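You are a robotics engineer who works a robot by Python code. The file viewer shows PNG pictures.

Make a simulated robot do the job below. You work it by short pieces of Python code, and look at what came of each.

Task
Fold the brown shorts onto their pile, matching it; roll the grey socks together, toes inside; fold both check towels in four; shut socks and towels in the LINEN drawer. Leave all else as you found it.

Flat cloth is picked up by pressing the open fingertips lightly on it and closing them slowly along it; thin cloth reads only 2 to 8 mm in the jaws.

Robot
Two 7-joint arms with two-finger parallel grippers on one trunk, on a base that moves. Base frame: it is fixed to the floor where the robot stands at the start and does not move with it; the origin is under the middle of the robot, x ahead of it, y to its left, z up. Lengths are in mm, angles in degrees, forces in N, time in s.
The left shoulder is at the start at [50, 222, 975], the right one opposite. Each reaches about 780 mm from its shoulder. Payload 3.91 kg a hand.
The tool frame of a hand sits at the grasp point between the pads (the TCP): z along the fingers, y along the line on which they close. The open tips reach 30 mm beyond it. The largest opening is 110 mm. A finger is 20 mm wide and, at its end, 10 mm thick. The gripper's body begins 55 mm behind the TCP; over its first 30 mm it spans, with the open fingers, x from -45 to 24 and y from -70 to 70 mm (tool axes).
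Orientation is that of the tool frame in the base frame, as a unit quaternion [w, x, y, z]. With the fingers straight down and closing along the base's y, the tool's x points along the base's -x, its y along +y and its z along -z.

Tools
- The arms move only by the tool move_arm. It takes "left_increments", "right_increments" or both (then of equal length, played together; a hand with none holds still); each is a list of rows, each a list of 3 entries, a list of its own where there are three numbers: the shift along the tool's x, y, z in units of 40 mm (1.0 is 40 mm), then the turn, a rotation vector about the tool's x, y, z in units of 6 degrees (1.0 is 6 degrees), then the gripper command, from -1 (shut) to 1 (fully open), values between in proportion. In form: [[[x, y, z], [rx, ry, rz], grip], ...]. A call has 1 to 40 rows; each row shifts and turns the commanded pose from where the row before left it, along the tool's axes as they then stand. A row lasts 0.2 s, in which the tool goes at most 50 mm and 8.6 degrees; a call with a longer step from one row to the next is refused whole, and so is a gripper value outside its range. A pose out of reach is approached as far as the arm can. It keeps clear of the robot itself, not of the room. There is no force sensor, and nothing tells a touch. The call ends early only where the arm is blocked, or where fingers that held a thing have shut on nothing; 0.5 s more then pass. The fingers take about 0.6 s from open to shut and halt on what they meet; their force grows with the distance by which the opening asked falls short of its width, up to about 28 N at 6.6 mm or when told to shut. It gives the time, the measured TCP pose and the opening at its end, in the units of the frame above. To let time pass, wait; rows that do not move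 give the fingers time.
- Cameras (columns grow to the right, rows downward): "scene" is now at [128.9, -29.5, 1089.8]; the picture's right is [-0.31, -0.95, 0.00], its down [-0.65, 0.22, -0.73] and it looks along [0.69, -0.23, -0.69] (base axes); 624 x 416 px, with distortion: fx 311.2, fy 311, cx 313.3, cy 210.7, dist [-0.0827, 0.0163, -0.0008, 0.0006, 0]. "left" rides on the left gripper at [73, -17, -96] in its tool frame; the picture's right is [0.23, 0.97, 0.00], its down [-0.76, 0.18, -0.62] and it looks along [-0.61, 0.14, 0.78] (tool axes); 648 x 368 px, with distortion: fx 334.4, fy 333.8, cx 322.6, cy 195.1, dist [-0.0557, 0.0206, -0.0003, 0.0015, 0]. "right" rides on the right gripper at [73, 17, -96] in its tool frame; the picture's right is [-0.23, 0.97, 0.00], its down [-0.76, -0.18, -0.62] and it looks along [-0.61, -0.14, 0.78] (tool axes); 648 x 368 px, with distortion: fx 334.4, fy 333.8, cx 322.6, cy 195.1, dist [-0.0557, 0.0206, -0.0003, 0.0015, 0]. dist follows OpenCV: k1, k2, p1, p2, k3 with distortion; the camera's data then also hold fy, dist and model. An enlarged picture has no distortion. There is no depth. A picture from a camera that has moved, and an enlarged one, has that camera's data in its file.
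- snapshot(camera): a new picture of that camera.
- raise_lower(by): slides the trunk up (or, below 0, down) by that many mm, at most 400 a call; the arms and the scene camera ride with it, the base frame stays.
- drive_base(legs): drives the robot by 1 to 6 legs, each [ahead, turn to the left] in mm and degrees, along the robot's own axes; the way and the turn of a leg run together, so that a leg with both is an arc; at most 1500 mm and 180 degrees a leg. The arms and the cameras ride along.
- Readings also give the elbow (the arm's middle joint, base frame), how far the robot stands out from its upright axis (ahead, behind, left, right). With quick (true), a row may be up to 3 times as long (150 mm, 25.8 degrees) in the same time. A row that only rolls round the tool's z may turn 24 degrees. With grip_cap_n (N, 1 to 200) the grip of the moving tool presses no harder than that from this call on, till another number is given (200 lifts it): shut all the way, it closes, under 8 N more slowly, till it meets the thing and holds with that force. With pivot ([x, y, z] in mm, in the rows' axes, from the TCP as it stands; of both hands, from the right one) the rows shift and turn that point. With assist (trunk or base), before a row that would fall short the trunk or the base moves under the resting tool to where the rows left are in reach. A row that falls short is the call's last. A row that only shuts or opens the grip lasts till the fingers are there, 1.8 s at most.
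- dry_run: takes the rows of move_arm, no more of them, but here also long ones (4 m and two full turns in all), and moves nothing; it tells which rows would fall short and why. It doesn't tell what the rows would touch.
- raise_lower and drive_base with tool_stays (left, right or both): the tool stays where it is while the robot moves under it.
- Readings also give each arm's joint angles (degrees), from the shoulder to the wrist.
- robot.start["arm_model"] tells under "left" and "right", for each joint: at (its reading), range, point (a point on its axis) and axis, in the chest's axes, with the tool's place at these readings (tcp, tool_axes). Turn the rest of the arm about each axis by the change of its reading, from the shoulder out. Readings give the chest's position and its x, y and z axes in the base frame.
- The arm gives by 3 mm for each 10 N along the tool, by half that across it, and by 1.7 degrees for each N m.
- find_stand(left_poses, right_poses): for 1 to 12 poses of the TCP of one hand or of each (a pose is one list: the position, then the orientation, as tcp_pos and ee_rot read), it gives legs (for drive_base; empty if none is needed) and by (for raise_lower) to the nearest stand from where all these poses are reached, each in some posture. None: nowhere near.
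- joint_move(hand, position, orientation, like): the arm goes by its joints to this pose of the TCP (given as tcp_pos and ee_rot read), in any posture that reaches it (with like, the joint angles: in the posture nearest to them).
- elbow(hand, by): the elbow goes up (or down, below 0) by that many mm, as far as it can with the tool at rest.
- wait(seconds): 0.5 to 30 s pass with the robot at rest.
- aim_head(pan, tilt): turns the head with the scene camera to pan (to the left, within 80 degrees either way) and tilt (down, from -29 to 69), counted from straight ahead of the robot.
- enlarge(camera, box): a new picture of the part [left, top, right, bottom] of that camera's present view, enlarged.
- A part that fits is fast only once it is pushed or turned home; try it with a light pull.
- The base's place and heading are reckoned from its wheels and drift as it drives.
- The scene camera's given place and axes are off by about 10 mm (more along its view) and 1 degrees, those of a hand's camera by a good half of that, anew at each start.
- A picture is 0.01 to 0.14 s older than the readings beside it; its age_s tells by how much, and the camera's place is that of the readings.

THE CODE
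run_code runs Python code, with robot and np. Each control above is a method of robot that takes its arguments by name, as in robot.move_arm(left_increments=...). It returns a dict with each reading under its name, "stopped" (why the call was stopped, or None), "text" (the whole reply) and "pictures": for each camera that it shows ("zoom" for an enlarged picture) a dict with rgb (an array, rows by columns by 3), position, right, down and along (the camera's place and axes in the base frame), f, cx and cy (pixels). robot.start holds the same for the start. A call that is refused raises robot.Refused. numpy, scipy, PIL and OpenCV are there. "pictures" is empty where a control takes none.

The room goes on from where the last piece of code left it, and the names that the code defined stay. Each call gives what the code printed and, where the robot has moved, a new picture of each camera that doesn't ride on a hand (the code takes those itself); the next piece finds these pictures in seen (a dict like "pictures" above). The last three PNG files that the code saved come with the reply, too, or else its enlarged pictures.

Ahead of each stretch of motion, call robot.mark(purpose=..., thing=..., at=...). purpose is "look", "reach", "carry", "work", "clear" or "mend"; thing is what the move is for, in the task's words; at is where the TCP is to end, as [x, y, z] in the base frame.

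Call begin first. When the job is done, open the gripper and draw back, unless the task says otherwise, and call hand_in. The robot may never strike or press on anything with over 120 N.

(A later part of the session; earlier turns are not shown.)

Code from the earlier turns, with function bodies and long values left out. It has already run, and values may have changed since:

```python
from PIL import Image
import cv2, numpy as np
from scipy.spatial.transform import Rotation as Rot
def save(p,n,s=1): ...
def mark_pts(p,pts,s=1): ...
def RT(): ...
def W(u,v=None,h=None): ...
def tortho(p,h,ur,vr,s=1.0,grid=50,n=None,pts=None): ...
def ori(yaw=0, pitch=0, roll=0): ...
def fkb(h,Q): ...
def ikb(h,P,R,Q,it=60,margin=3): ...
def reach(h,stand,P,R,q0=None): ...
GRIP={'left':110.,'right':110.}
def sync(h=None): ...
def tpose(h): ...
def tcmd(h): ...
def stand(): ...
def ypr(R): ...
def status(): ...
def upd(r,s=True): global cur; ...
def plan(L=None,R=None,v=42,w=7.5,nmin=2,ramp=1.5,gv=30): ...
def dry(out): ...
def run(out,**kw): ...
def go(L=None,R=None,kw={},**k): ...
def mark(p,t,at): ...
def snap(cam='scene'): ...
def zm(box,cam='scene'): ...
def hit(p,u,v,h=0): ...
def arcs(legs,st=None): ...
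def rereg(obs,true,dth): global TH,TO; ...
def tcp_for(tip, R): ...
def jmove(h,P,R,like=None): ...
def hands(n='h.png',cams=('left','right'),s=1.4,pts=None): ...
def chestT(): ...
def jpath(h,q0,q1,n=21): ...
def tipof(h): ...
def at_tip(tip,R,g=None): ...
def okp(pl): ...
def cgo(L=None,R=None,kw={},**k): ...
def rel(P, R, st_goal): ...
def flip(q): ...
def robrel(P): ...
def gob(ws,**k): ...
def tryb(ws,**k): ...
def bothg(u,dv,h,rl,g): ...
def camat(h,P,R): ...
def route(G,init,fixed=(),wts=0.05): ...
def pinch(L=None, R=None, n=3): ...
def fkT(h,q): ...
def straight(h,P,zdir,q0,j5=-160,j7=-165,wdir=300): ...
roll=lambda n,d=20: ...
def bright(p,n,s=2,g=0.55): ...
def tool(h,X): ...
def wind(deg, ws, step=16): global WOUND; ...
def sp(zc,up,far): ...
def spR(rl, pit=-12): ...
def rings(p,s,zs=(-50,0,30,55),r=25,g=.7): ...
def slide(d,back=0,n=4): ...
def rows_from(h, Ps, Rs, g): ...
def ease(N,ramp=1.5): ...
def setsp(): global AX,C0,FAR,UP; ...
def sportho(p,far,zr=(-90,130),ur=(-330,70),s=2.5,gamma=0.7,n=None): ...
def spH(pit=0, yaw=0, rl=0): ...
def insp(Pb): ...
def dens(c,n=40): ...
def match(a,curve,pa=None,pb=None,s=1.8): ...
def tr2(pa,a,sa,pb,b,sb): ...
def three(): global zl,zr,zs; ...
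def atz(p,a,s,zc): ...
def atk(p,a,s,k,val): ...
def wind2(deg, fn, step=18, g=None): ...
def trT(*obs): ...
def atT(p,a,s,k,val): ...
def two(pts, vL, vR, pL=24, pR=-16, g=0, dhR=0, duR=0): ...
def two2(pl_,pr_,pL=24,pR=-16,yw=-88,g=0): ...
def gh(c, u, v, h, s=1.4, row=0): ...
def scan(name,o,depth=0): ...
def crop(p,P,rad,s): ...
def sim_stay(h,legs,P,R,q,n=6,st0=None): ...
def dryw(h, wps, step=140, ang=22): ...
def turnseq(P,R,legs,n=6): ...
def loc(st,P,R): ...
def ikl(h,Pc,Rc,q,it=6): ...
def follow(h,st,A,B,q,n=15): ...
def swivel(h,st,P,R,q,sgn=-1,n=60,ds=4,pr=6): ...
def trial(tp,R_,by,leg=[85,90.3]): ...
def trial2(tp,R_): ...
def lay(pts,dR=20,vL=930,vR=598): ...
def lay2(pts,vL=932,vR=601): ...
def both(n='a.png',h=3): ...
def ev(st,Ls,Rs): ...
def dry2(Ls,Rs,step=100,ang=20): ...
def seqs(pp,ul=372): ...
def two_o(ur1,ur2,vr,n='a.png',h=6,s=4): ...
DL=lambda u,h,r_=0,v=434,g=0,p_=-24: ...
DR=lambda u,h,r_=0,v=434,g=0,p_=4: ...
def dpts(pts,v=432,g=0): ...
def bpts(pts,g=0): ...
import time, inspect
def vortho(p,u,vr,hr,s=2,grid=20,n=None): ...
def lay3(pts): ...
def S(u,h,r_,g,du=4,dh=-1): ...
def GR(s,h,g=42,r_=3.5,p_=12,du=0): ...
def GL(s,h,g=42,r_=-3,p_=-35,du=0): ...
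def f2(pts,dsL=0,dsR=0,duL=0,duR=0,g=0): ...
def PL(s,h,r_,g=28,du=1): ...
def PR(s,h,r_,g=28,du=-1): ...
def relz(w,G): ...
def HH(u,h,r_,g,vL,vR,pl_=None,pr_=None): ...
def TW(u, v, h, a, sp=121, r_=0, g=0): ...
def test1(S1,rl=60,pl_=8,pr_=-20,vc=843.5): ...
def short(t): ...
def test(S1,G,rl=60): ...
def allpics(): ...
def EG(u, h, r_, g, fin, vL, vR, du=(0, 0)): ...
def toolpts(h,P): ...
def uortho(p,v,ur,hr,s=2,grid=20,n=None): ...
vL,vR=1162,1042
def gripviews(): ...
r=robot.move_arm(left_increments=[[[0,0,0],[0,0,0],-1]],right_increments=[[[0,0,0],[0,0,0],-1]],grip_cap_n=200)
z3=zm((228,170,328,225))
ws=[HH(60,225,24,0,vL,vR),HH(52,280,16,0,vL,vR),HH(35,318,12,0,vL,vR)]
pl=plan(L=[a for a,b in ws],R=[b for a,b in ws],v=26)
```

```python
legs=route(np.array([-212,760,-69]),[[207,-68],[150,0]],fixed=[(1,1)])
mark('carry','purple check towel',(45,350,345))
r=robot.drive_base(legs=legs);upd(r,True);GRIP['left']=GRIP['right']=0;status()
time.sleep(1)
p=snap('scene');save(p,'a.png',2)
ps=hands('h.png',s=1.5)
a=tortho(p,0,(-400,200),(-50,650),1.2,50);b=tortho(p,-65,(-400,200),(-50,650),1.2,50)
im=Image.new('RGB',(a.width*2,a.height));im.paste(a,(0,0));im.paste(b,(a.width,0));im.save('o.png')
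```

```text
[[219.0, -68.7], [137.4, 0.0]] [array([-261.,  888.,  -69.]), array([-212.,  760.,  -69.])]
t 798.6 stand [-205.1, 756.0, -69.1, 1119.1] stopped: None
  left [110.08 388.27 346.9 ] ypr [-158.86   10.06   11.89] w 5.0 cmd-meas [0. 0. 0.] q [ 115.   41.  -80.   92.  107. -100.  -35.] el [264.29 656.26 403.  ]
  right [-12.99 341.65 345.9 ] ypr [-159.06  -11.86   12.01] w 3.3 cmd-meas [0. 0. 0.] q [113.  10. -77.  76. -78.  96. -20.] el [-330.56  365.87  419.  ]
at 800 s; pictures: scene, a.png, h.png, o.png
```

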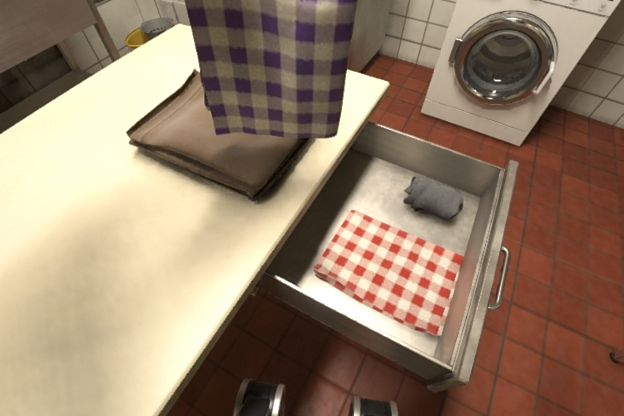

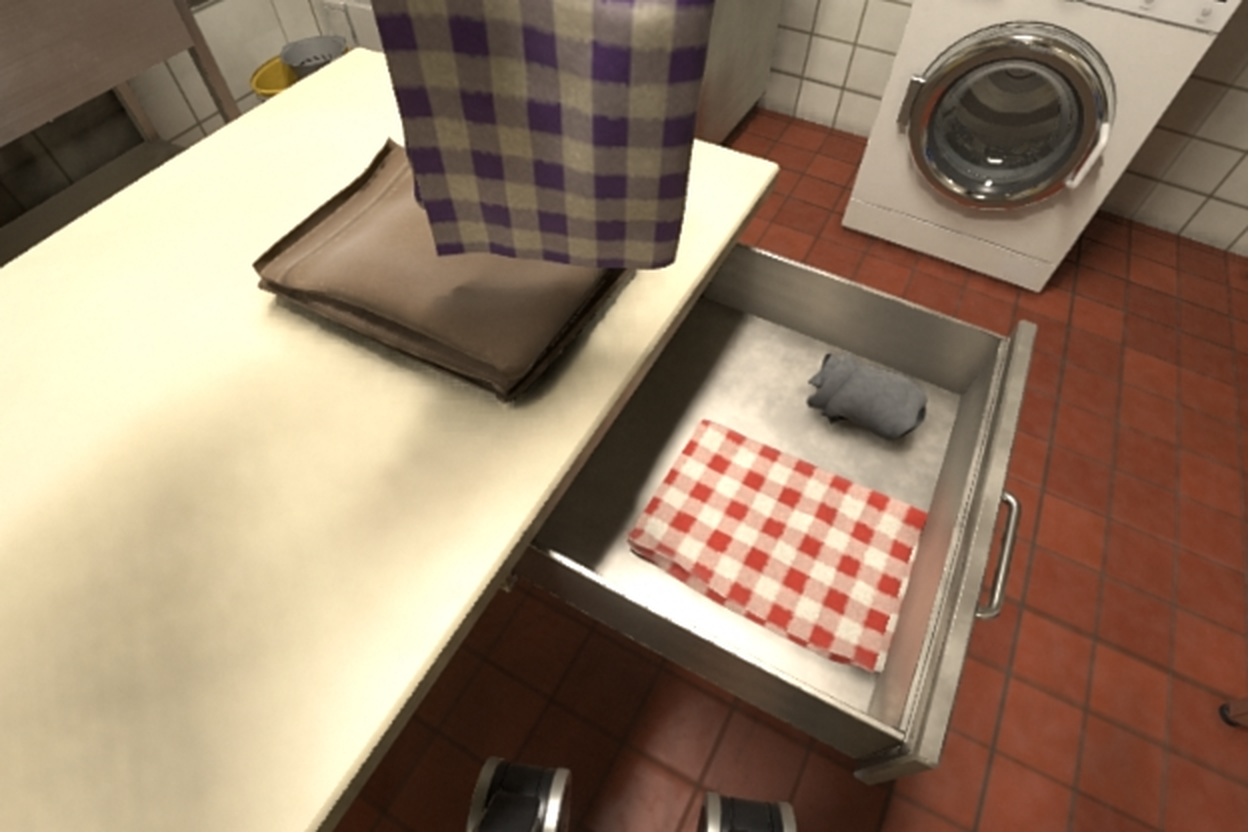

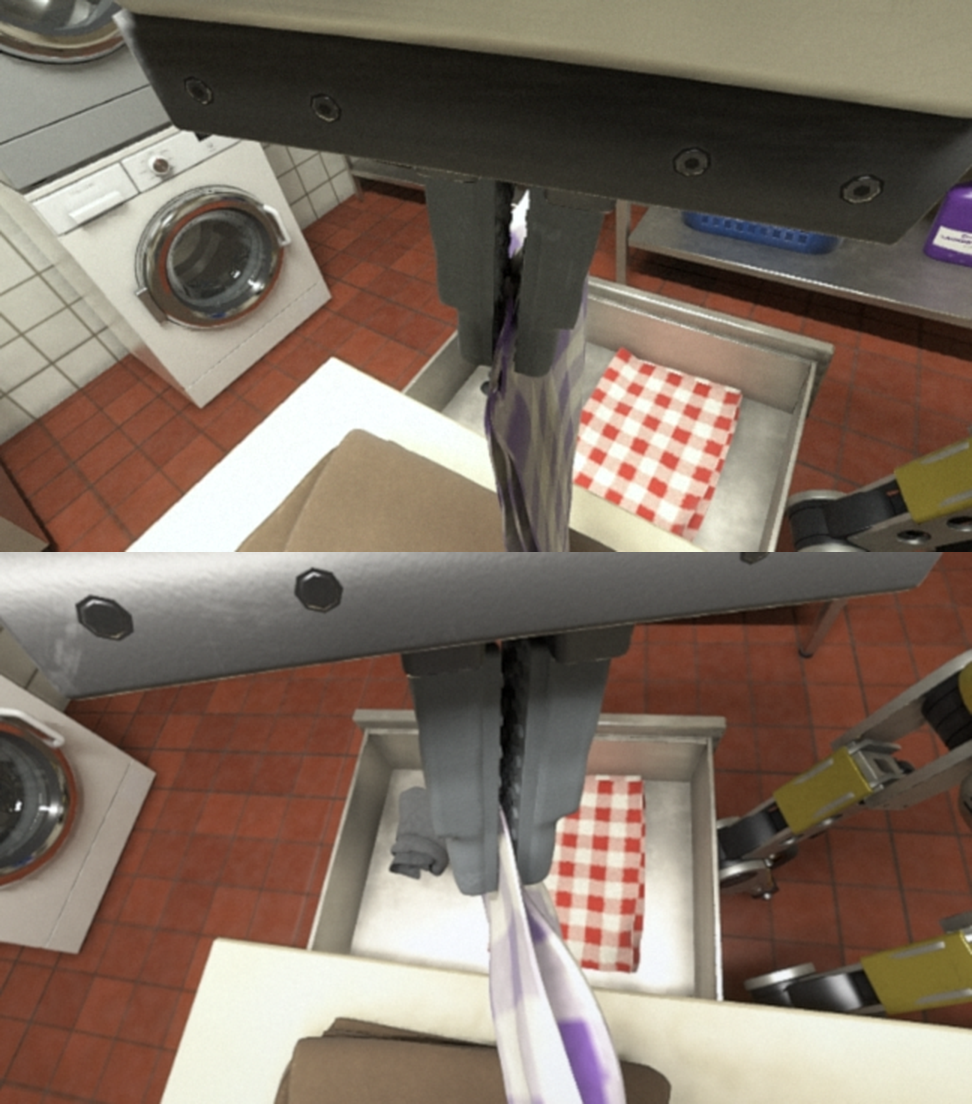

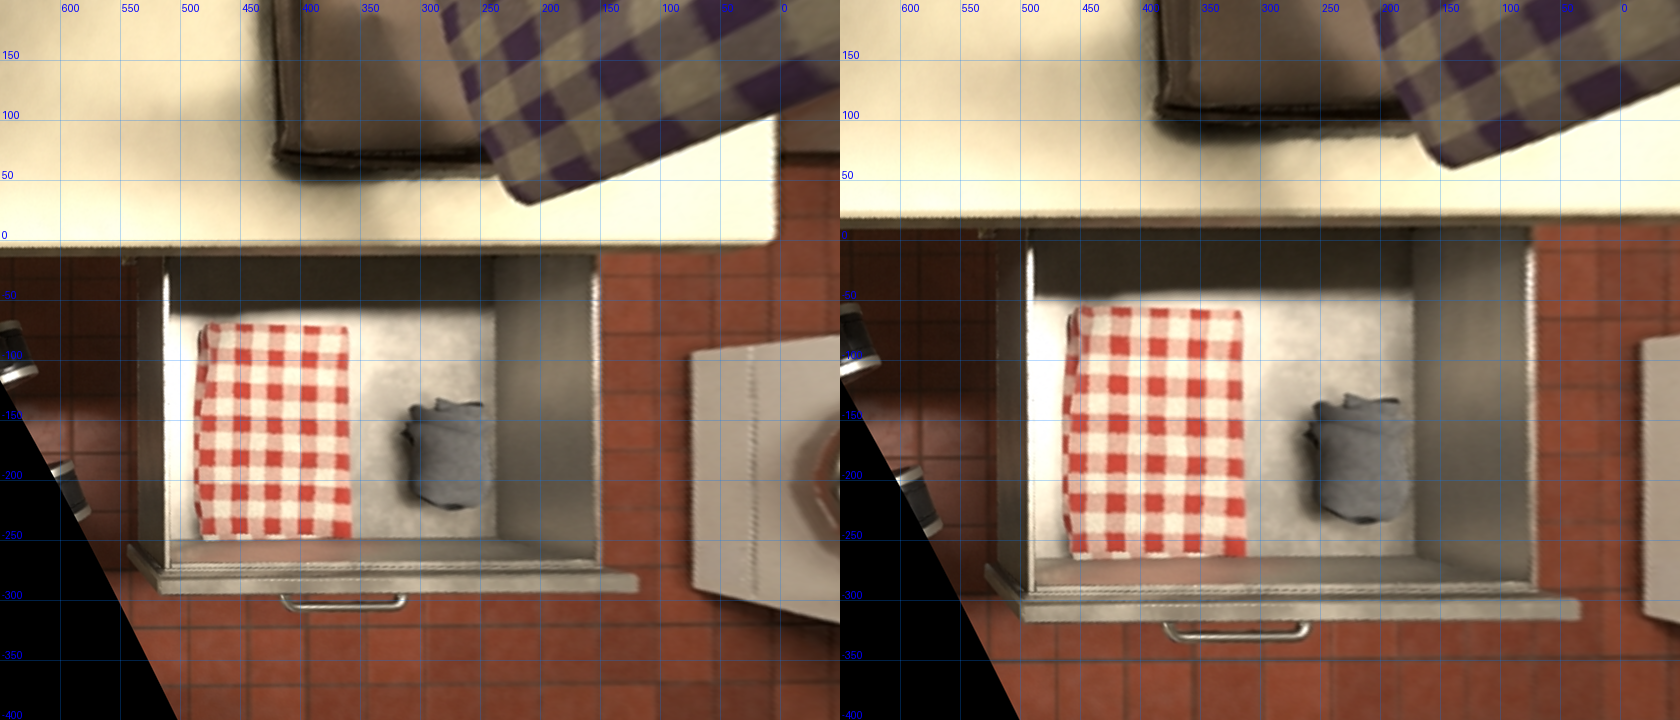

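```python
VC=339
cL,cR=tipof('left'),tipof('right');c0=(cL+cR)/2;a0=np.degrees(np.arctan2(*(cL-cR)[[1,0]]))-90;print(c0,a0,np.linalg.norm(cL-cR))
ws=[TW(-20,350,312,a0*0.72,120.5,12),TW(-62,VC+2,262,a0*0.4,120.5,12),TW(-56,VC,170,a0*0.1,120.5,12),TW(-24,VC,94,0,120.5,12)]
LAY=[(-32,79,12),(-58,54,10),(-98,12,6),(-145,-38,0),(-185,-80,-3),(-219,-117,-7)]
ex=[TW(u,VC,h,0,120.5,r_) for u,h,r_ in LAY]+[TW(-243,VC,-60,0,120,-8,30)]
print(short(dry(plan(L=[a for a,b in ws+ex],R=[b for a,b in ws+ex],v=40))['text']))
pl=plan(L=[a for a,b in ws],R=[b for a,b in ws],v=[24,24,24,18],w=5,ramp=2.5)
if okp(pl):
    mark('carry','purple check towel',(-219,VC,-88))
    run(pl);status()
    time.sleep(1)
    z=zm((270,205,375,285));save(z,'z.png',1.8)
    ps=hands('h.png',s=1.5)
    uortho(z,436,(-100,30),(-200,-20),4,10,n='o.png')
```

```text
[ 51.17 359.43 317.59] -69.26907224385023 120.22509695429845
every row is in reach
t 806.1 stand [-203.8, 755.9, -68.8, 1120.0] stopped: None
  left [-30.13 403.89 123.2 ] ypr [-90.12   9.82  11.77] w 5.0 cmd-meas [-0.01  0.57 -0.3 ] q [ 107.   17. -106.  111.   88.  -82.   71.] el [184.13 554.38 381.  ]
  right [-29.98 272.02 122.9 ] ypr [-90.21 -11.92  12.03] w 3.3 cmd-meas [-0.12  0.5  -0.2 ] q [  84.   13.  -79.   65.  -84.   89. -108.] el [-334.97  339.67  276.  ]
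at 807 s; pictures: scene, z.png, h.png, o.png
```

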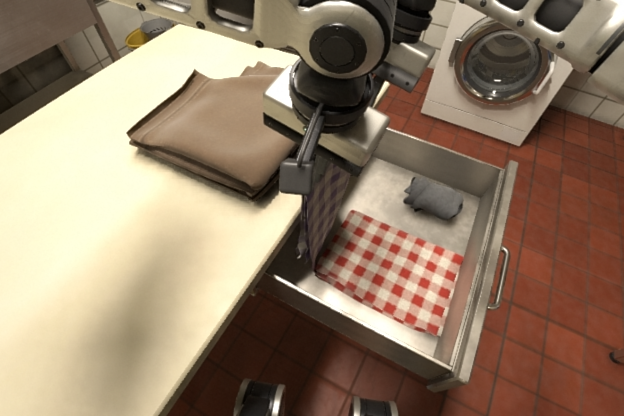

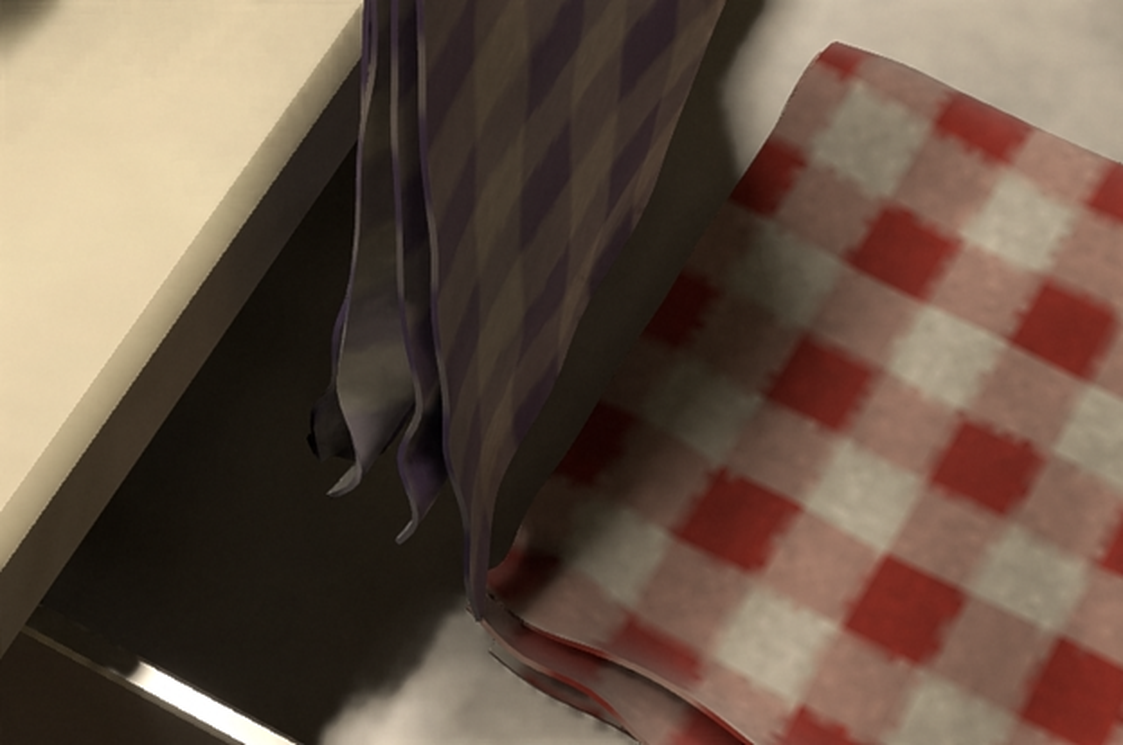

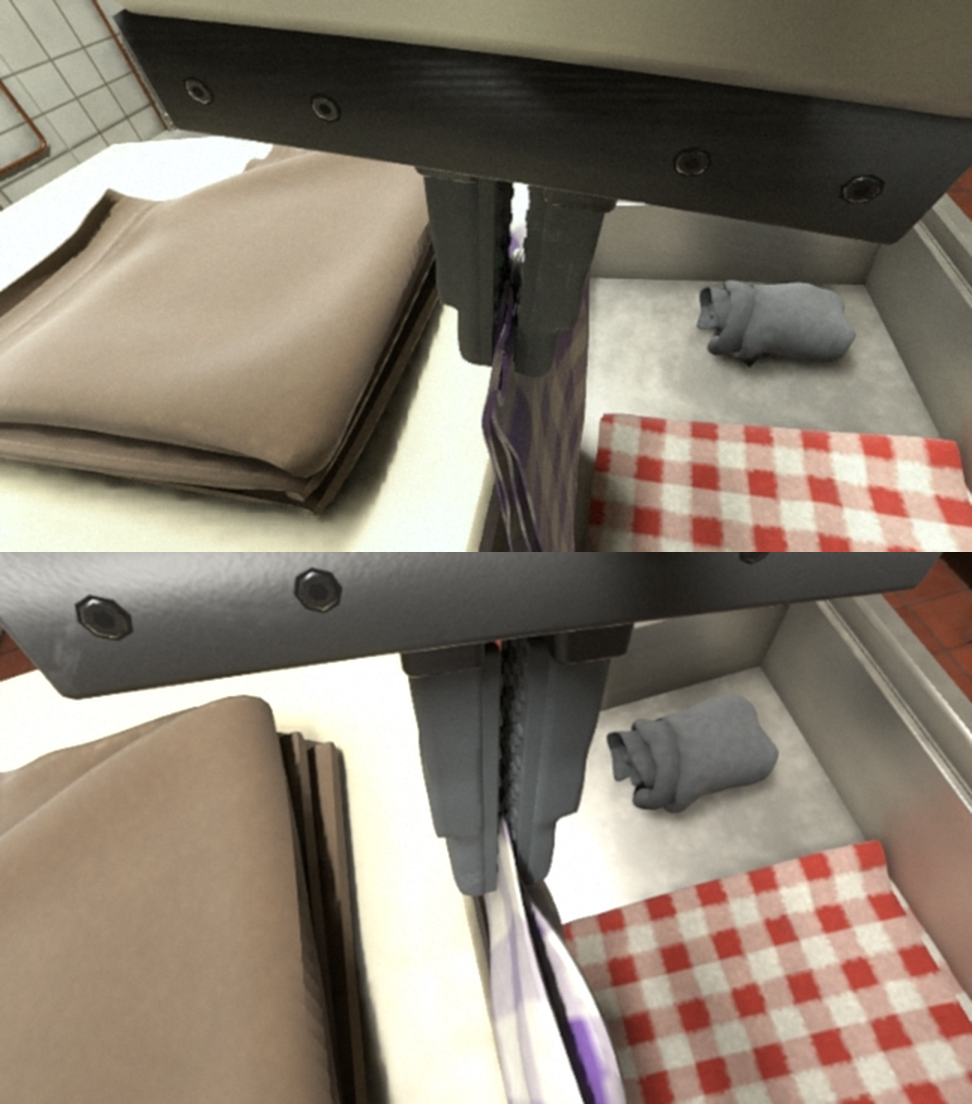

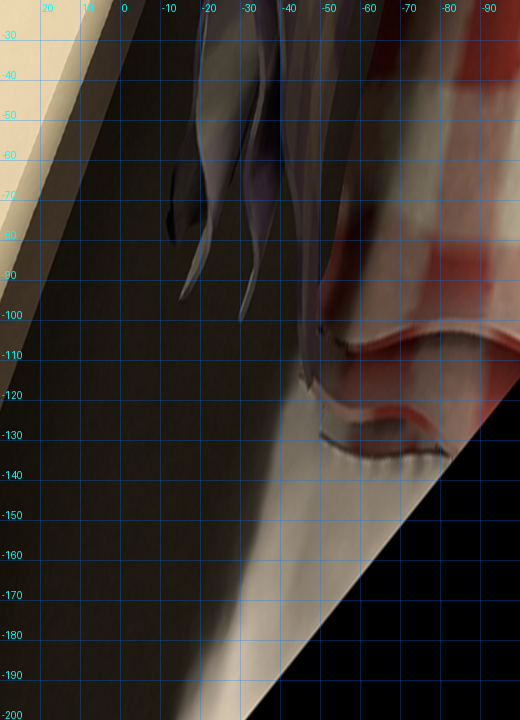

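```python
def rowplan(ws):
    out={}
    for h,k in(('left',0),('right',1)):
        P,Rm=tcmd(h);Ps=[P]+[w[k][0] for w in ws];Rs=[Rm]+[w[k][1] for w in ws];g=np.array([GRIP[h]]+[w[k][2] for w in ws],float)
        p=W(np.array(Ps));r=RT()@np.array(Rs);rows=[]
        for i in range(len(ws)):
            dp=r[i].T@(p[i+1]-p[i]);dr=Rot.from_matrix(r[i].T@r[i+1]).as_rotvec(degrees=True)
            rows.append([(dp/40).tolist(),(dr/6).tolist(),float(np.clip(g[i+1]/55-1,-1,1))])
        out[h]=(rows,p,r,g)
    return out
rows=[(-14,94,12),(-15,90,12),(-31,79,12),(-53,59,11),(-75,36,9),(-97,13,7),(-118,-9,4),(-136,-27,2),(-145,-36,1)]
pl=rowplan([TW(u,VC,h,0,120.5,r_) for u,h,r_ in rows])
if okp(pl):
    run(pl);status()
    p=snap('scene');z=zm((280,205,420,320));save(z,'z.png',1.8)
    ps=hands('h.png',s=1.5)
    a=tortho(ps['left'],-148,(-300,60),(160,480),2,20);b=tortho(p,-148,(-300,60),(160,480),2,20)
    im=Image.new('RGB',(a.width*2,a.height));im.paste(a,(0,0));im.paste(b,(a.width,0));im.save('o.png')
```

```text
t 809.3 stand [-203.8, 755.9, -68.8, 1119.0] stopped: None
  left [-145.23  404.84   -5.9 ] ypr [-90.11   9.94   0.82] w 5.0 cmd-meas [-0.28 -0.38 -0.56] q [  90.    1. -112.  100.   75.  -67.   83.] el [110.64 505.54 290.  ]
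  right [-145.53  272.07   -6.8 ] ypr [-89.89 -12.3    0.87] w 3.3 cmd-meas [0.02 0.44 0.14] q [  74.   27.  -88.   76.  -91.   85. -110.] el [-411.62  342.08  223.  ]
at 809 s; pictures: scene, z.png, h.png, o.png
```

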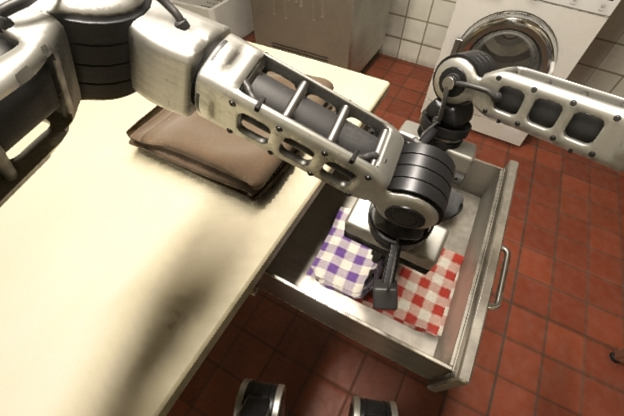

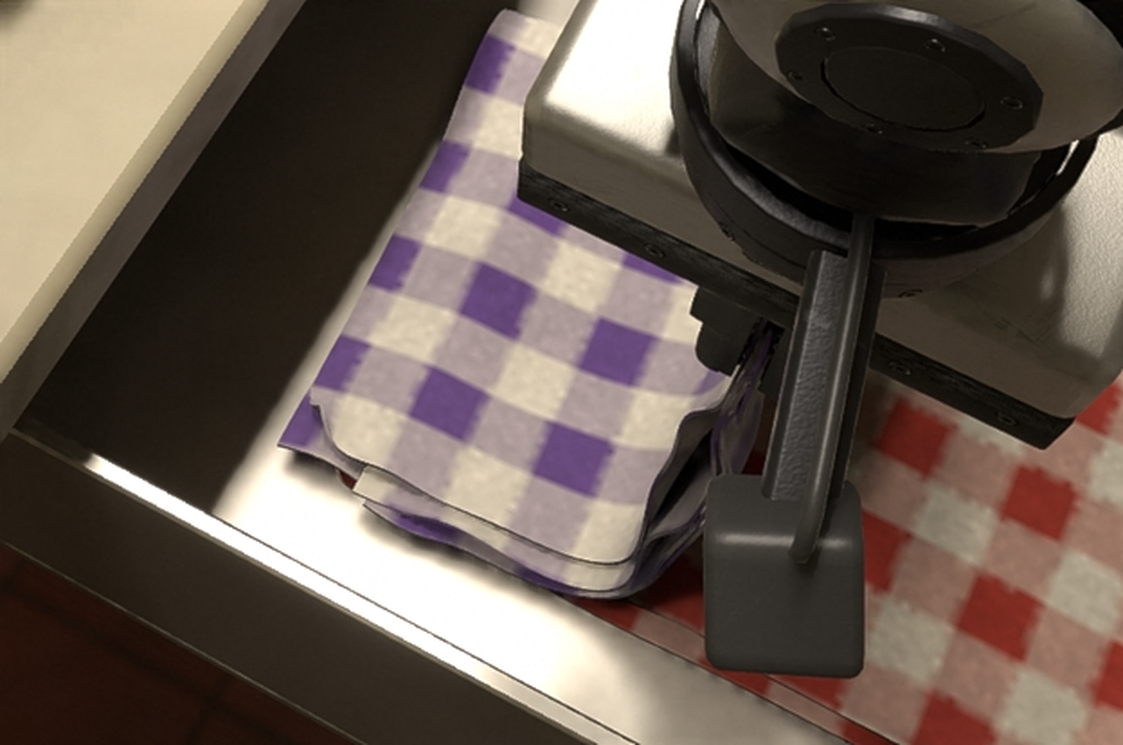

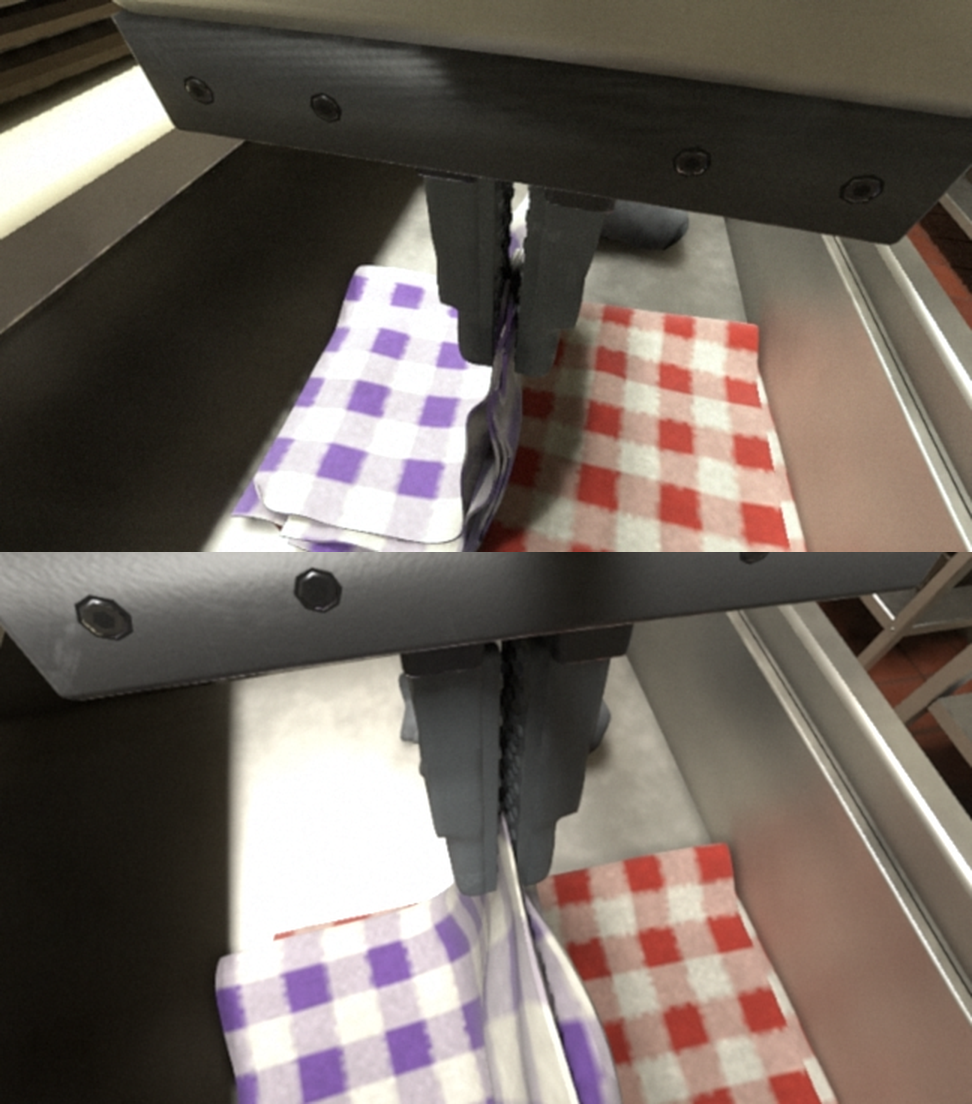

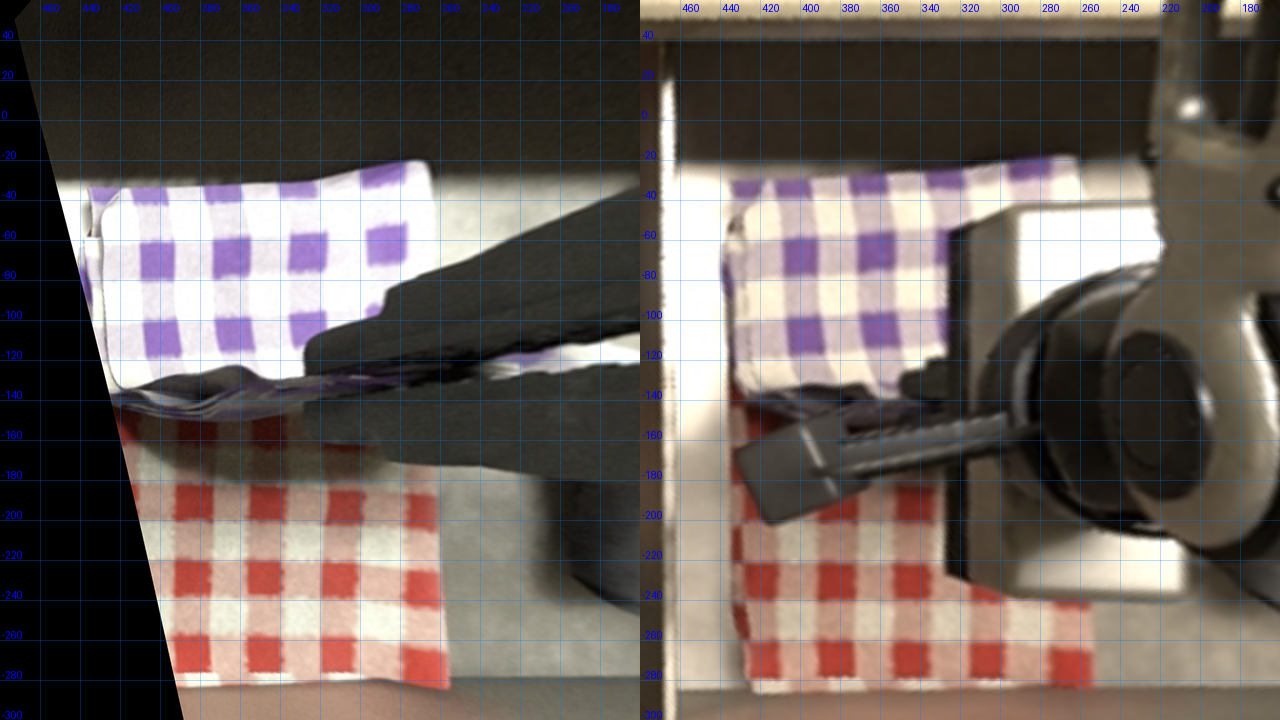

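```python
LAY=[(-188,-80,-3),(-224,-116,-7)]
ws=[TW(u,VC+1,h,0,120.5,r_) for u,h,r_ in LAY]
pl=plan(L=[a for a,b in ws],R=[b for a,b in ws],v=20,ramp=1.2)
if okp(pl):
    run(pl);status()
    ps=hands('h.png',s=1.5)
```

```text
t 811.2 stand [-203.8, 755.9, -68.8, 1119.3] stopped: None
  left [-219.93  404.86  -86.3 ] ypr [-90.09  10.02  -7.02] w 5.0 cmd-meas [-0.47  0.6  -0.38] q [  76.  -10. -116.   85.   67.  -58.   85.] el [ 56.08 503.81 221.  ]
  right [-220.45  272.77  -87.  ] ypr [-90.06 -11.86  -7.05] w 3.3 cmd-meas [0.03 0.75 0.13] q [  68.   32.  -93.   76.  -97.   82. -113.] el [-441.03  353.03  197.  ]
at 811 s; pictures: scene, h.png
```

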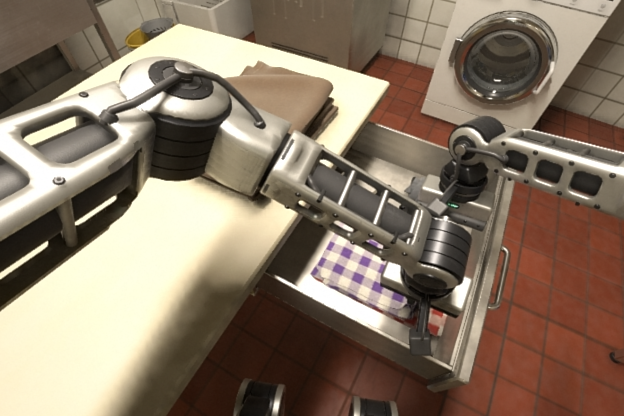

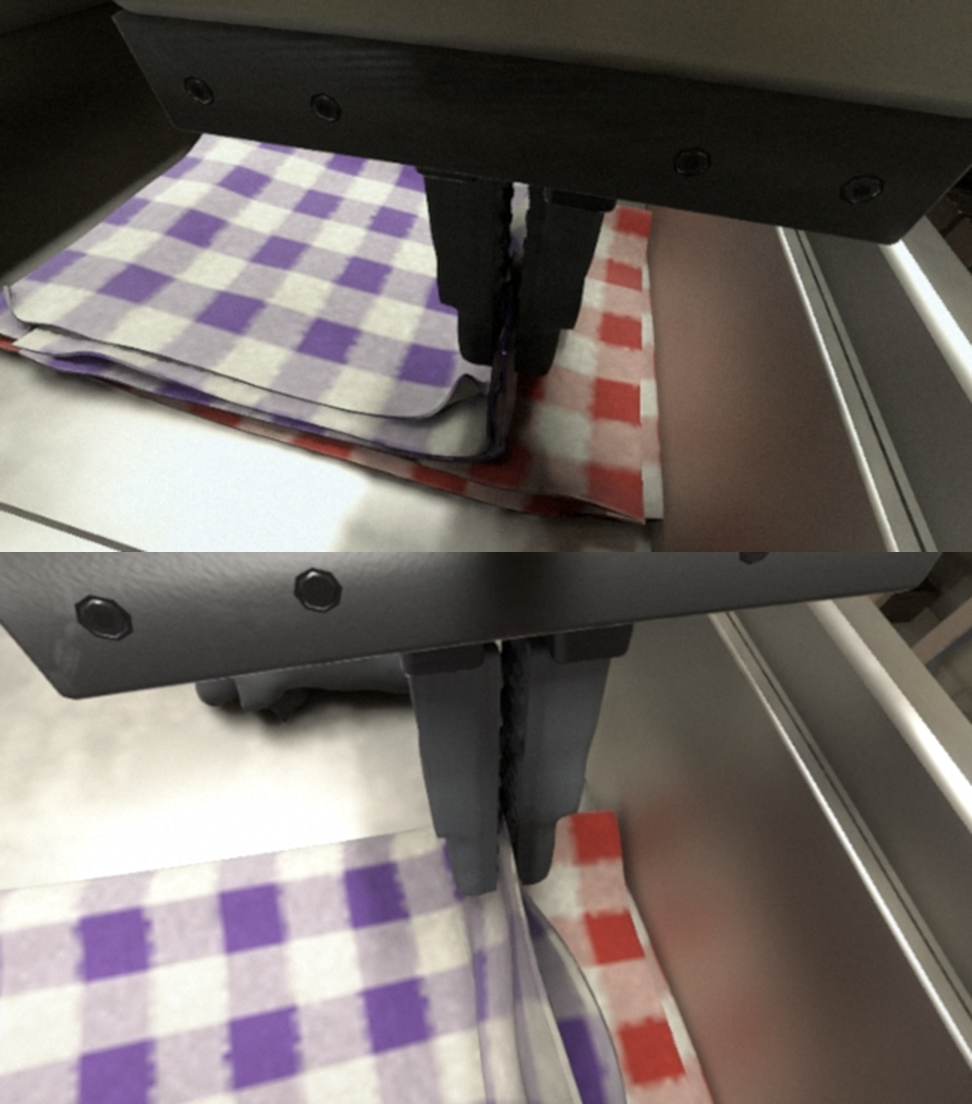

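```python
ws=[TW(-230,VC+1,-116,0,120.5,-7,24),TW(-245,VC+1,-108,0,120.5,-7,28),TW(-250,VC+1,-86,0,120.5,-6,28),TW(-245,VC+1,-30,0,120.5,-3,28)]
pl=plan(L=[a for a,b in ws],R=[b for a,b in ws],v=[10,10,14,24],gv=12,ramp=0.8)
if okp(pl):
    mark('clear','purple check towel',(-245,VC,0))
    run(pl);status()
    p=snap('scene');save(p,'a.png',2)
    ps=hands('h.png',s=1.5)
    a=tortho(ps['left'],-145,(-300,60),(160,480),2,20);b=tortho(ps['right'],-145,(-300,60),(60,380),2,20)
    im=Image.new('RGB',(a.width*2,a.height));im.paste(a,(0,0));im.paste(b,(a.width,0));im.save('o.png')
```

```text
t 813.7 stand [-203.8, 755.9, -68.8, 1119.7] stopped: None
  left [-243.17  405.85   -0.3 ] ypr [-90.04   9.89  -3.03] w 28.4 cmd-meas [-0.28 -0.39 -0.2 ] q [  85.  -13. -108.   89.   75.  -70.   86.] el [ 37.64 493.37 269.  ]
  right [-243.55  272.96   -0.3 ] ypr [-89.89 -11.96  -3.03] w 28.4 cmd-meas [ 0.09  0.55 -0.4 ] q [  74.   42.  -89.   90.  -92.   88. -112.] el [-491.03  354.16  236.  ]
at 814 s; pictures: scene, a.png, h.png, o.png
```

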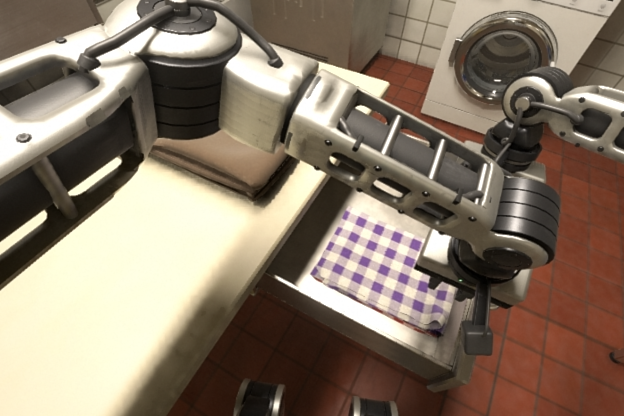

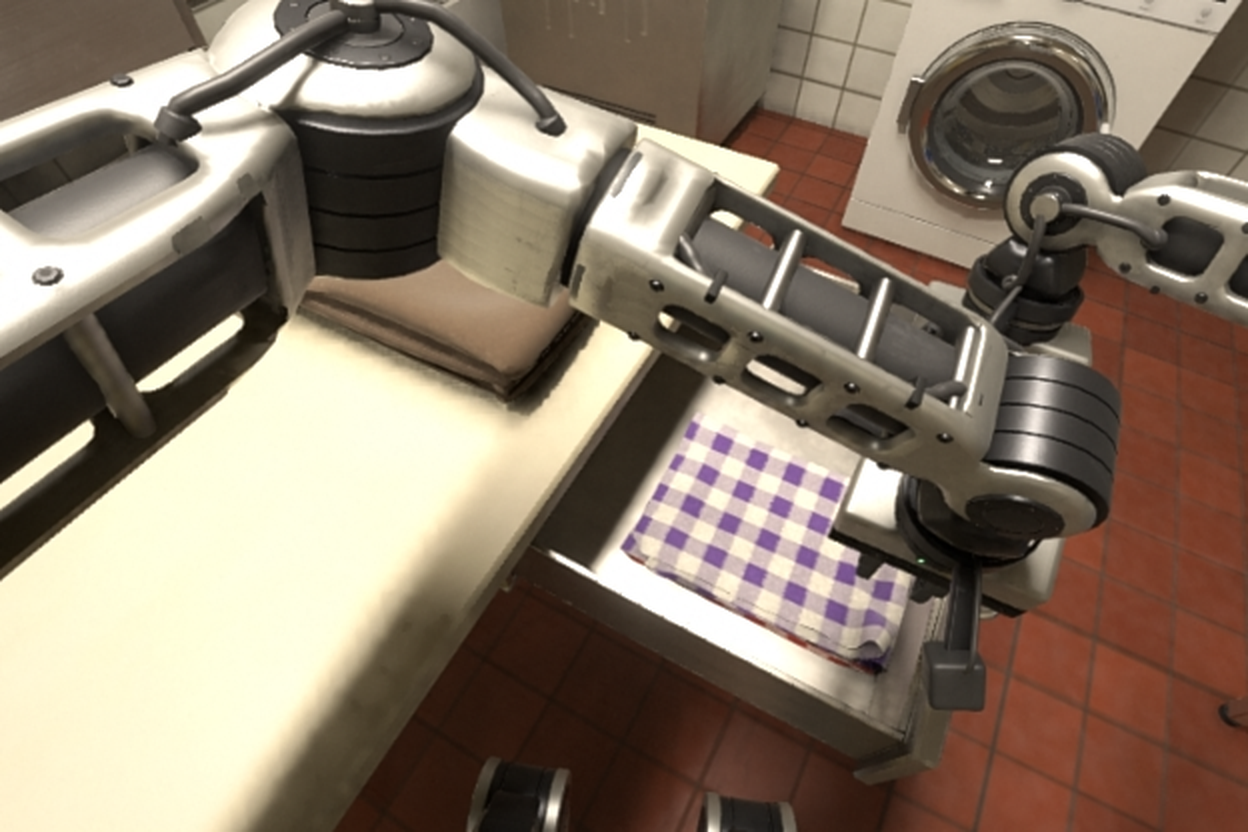

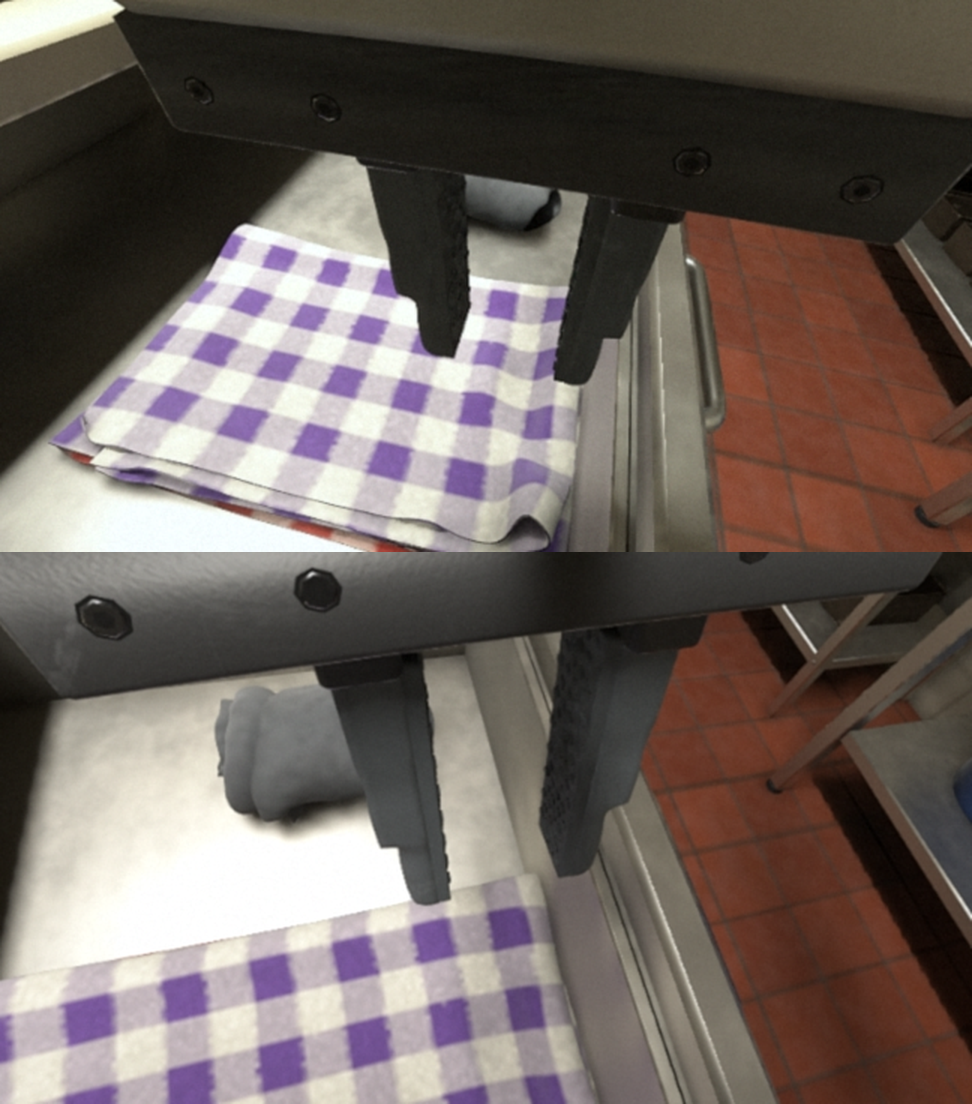

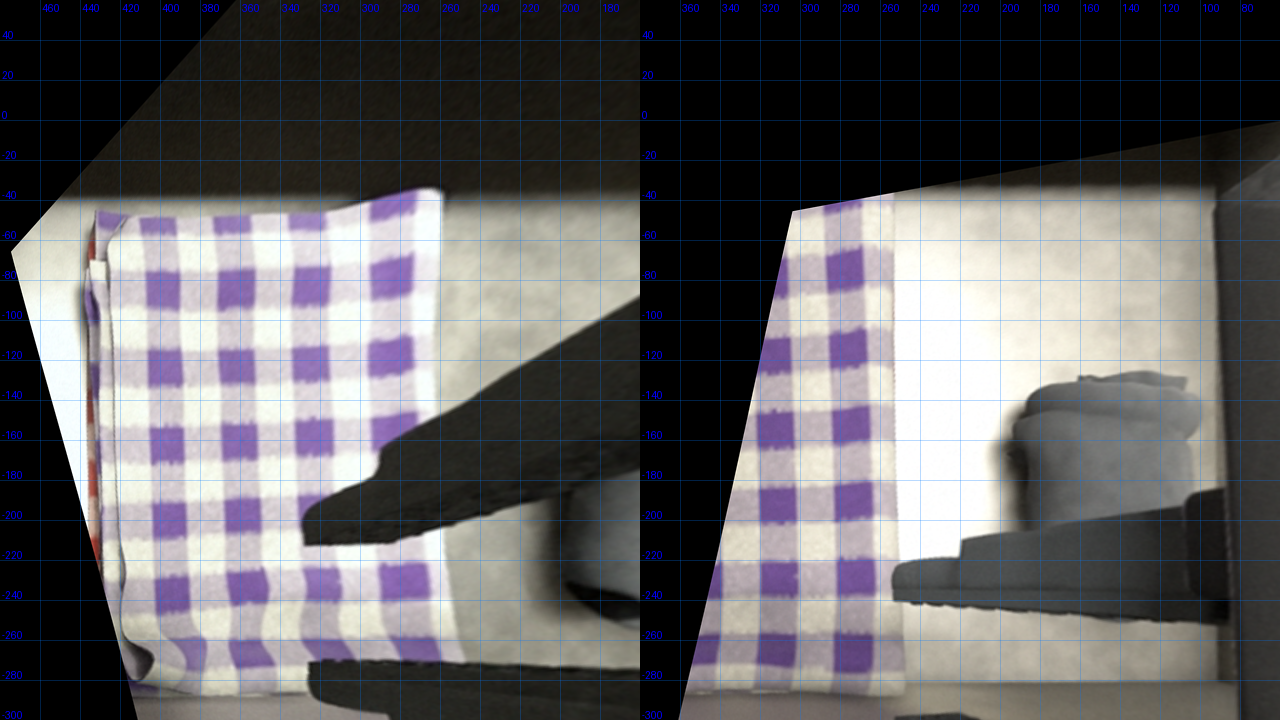

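```python
z=zm((295,200,460,345));save(z,'z.png',2)
zl=zm((500,20,640,120),'left');Image.fromarray(zl['rgb'][::-1,::-1]).resize((1296,int(zl['rgb'].shape[0]*1296/zl['rgb'].shape[1])),Image.LANCZOS).save('z2.png')
zr=zm((350,170,520,300),'right');Image.fromarray(zr['rgb'][::-1,::-1]).resize((1100,int(zr['rgb'].shape[0]*1100/zr['rgb'].shape[1])),Image.LANCZOS).save('z3.png')
```

```text
at 814 s; pictures: z.png, z2.png, z3.png
```

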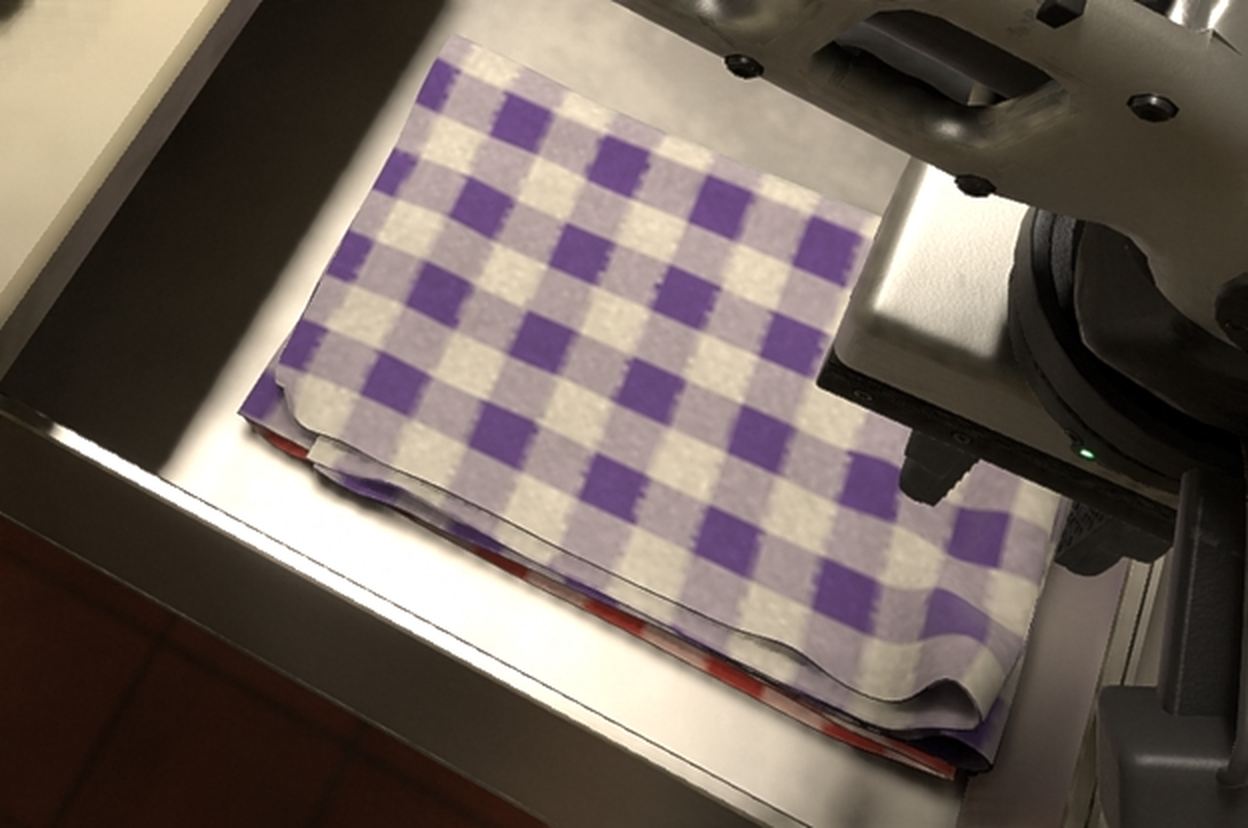

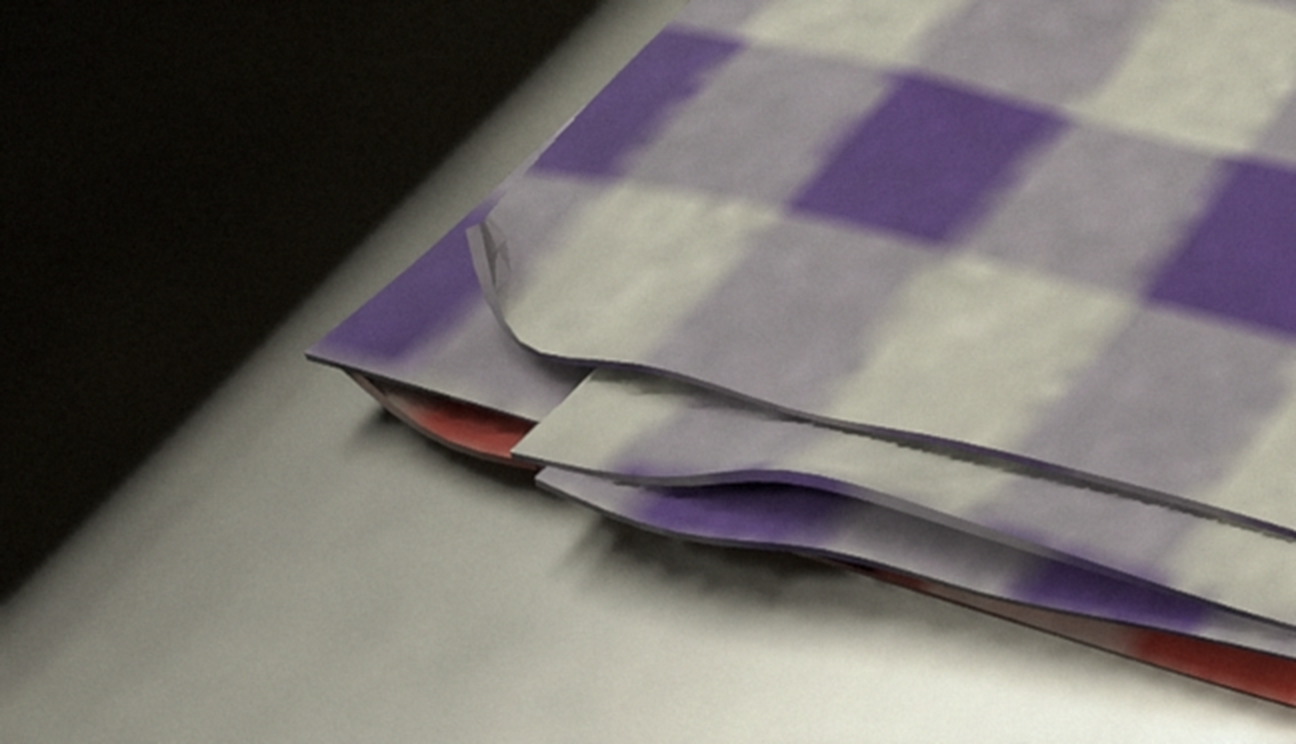

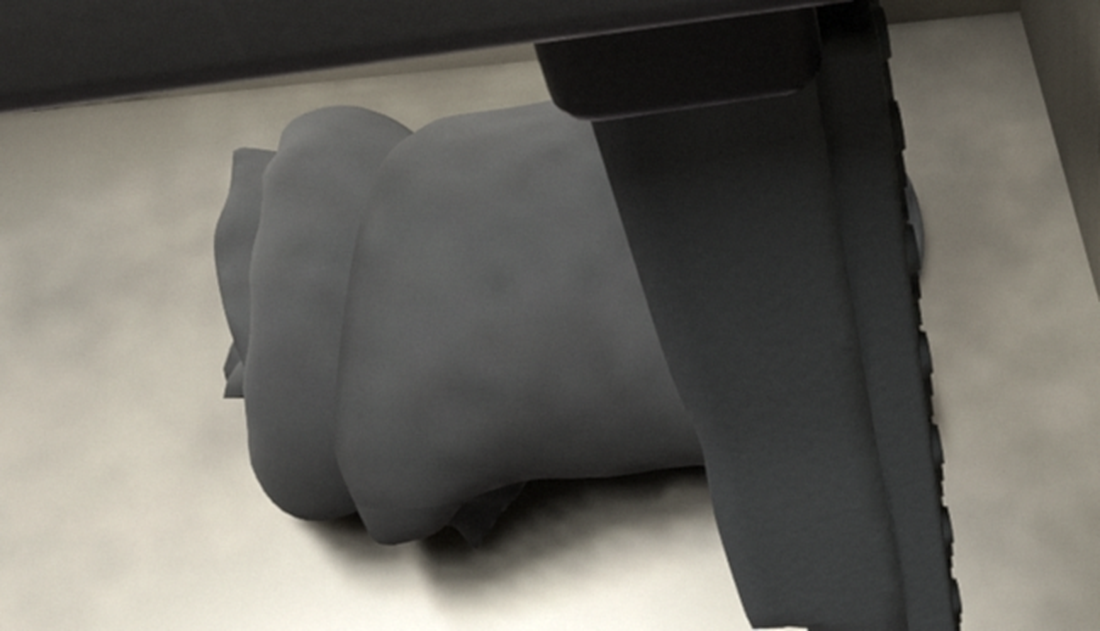

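```python
bar=np.array([-356.0,284,-123])
def HB_(bu,r_,d=12,off=0,g=28,v=None):
    R_=ori(-90,0,r_);return at_tip(np.array([bu,bar[1] if v is None else v,bar[2]])+d*R_[:,2]+off*R_[:,1],R_,g)
Rw=[at_tip((-305,283,-5),ori(-90,-8,8),28),at_tip((-385,284,-30),ori(-90,-3,26),28),HB_(bar[0],38,-32)]
Lw=[at_tip((-195,425,40),ori(-93,10,2),45),at_tip((-90,480,110),ori(-98,10,6),80),at_tip((0,530,140),ori(-102,10,10),110)]
Rx=[HB_(bar[0],38),HB_(-200,44,12,6),HB_(-15,50,12,6),HB_(-18,50,-50,0),at_tip((-150,300,0),ori(-90,0,35),110)]
print(short(dry(plan(L=Lw+[Lw[-1]]*len(Rx),R=Rw+Rx,v=46,w=8))['text']))
pl=plan(L=Lw,R=Rw,v=34)
if okp(pl):
    mark('reach','LINEN drawer',HB_(bar[0],38)[0])
    run(pl);status()
    p=snap('scene');save(p,'a.png',2)
    ps=hands('h.png',cams=('right',),s=2,pts=[bar+[0,dv,0] for dv in(-50,-25,0,25,50)])
    zs=zm((440,200,600,330));mark_pts(zs,[W(bar+[0,dv,0]) for dv in(-50,-25,0,25,50)],1.6).save('z.png')
```

```text
every row is in reach
t 816.9 stand [-203.8, 755.9, -68.8, 1119.9] stopped: None
  left [ -4.13 536.12 169.7 ] ypr [-101.96   10.04   10.19] w 109.9 cmd-meas [ 0.19  0.04 -0.6 ] q [110.  36. -93. 143.  94. -89.  72.] el [252.54 625.68 386.  ]
  right [-394.48  283.19  -74.3 ] ypr [-90.16  -0.3   37.78] w 28.4 cmd-meas [0.3  0.81 0.16] q [  31.   78.  -66.   94.  -59.   42. -172.] el [-647.15  481.43  234.  ]
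at 817 s; pictures: scene, a.png, h.png, z.png
```

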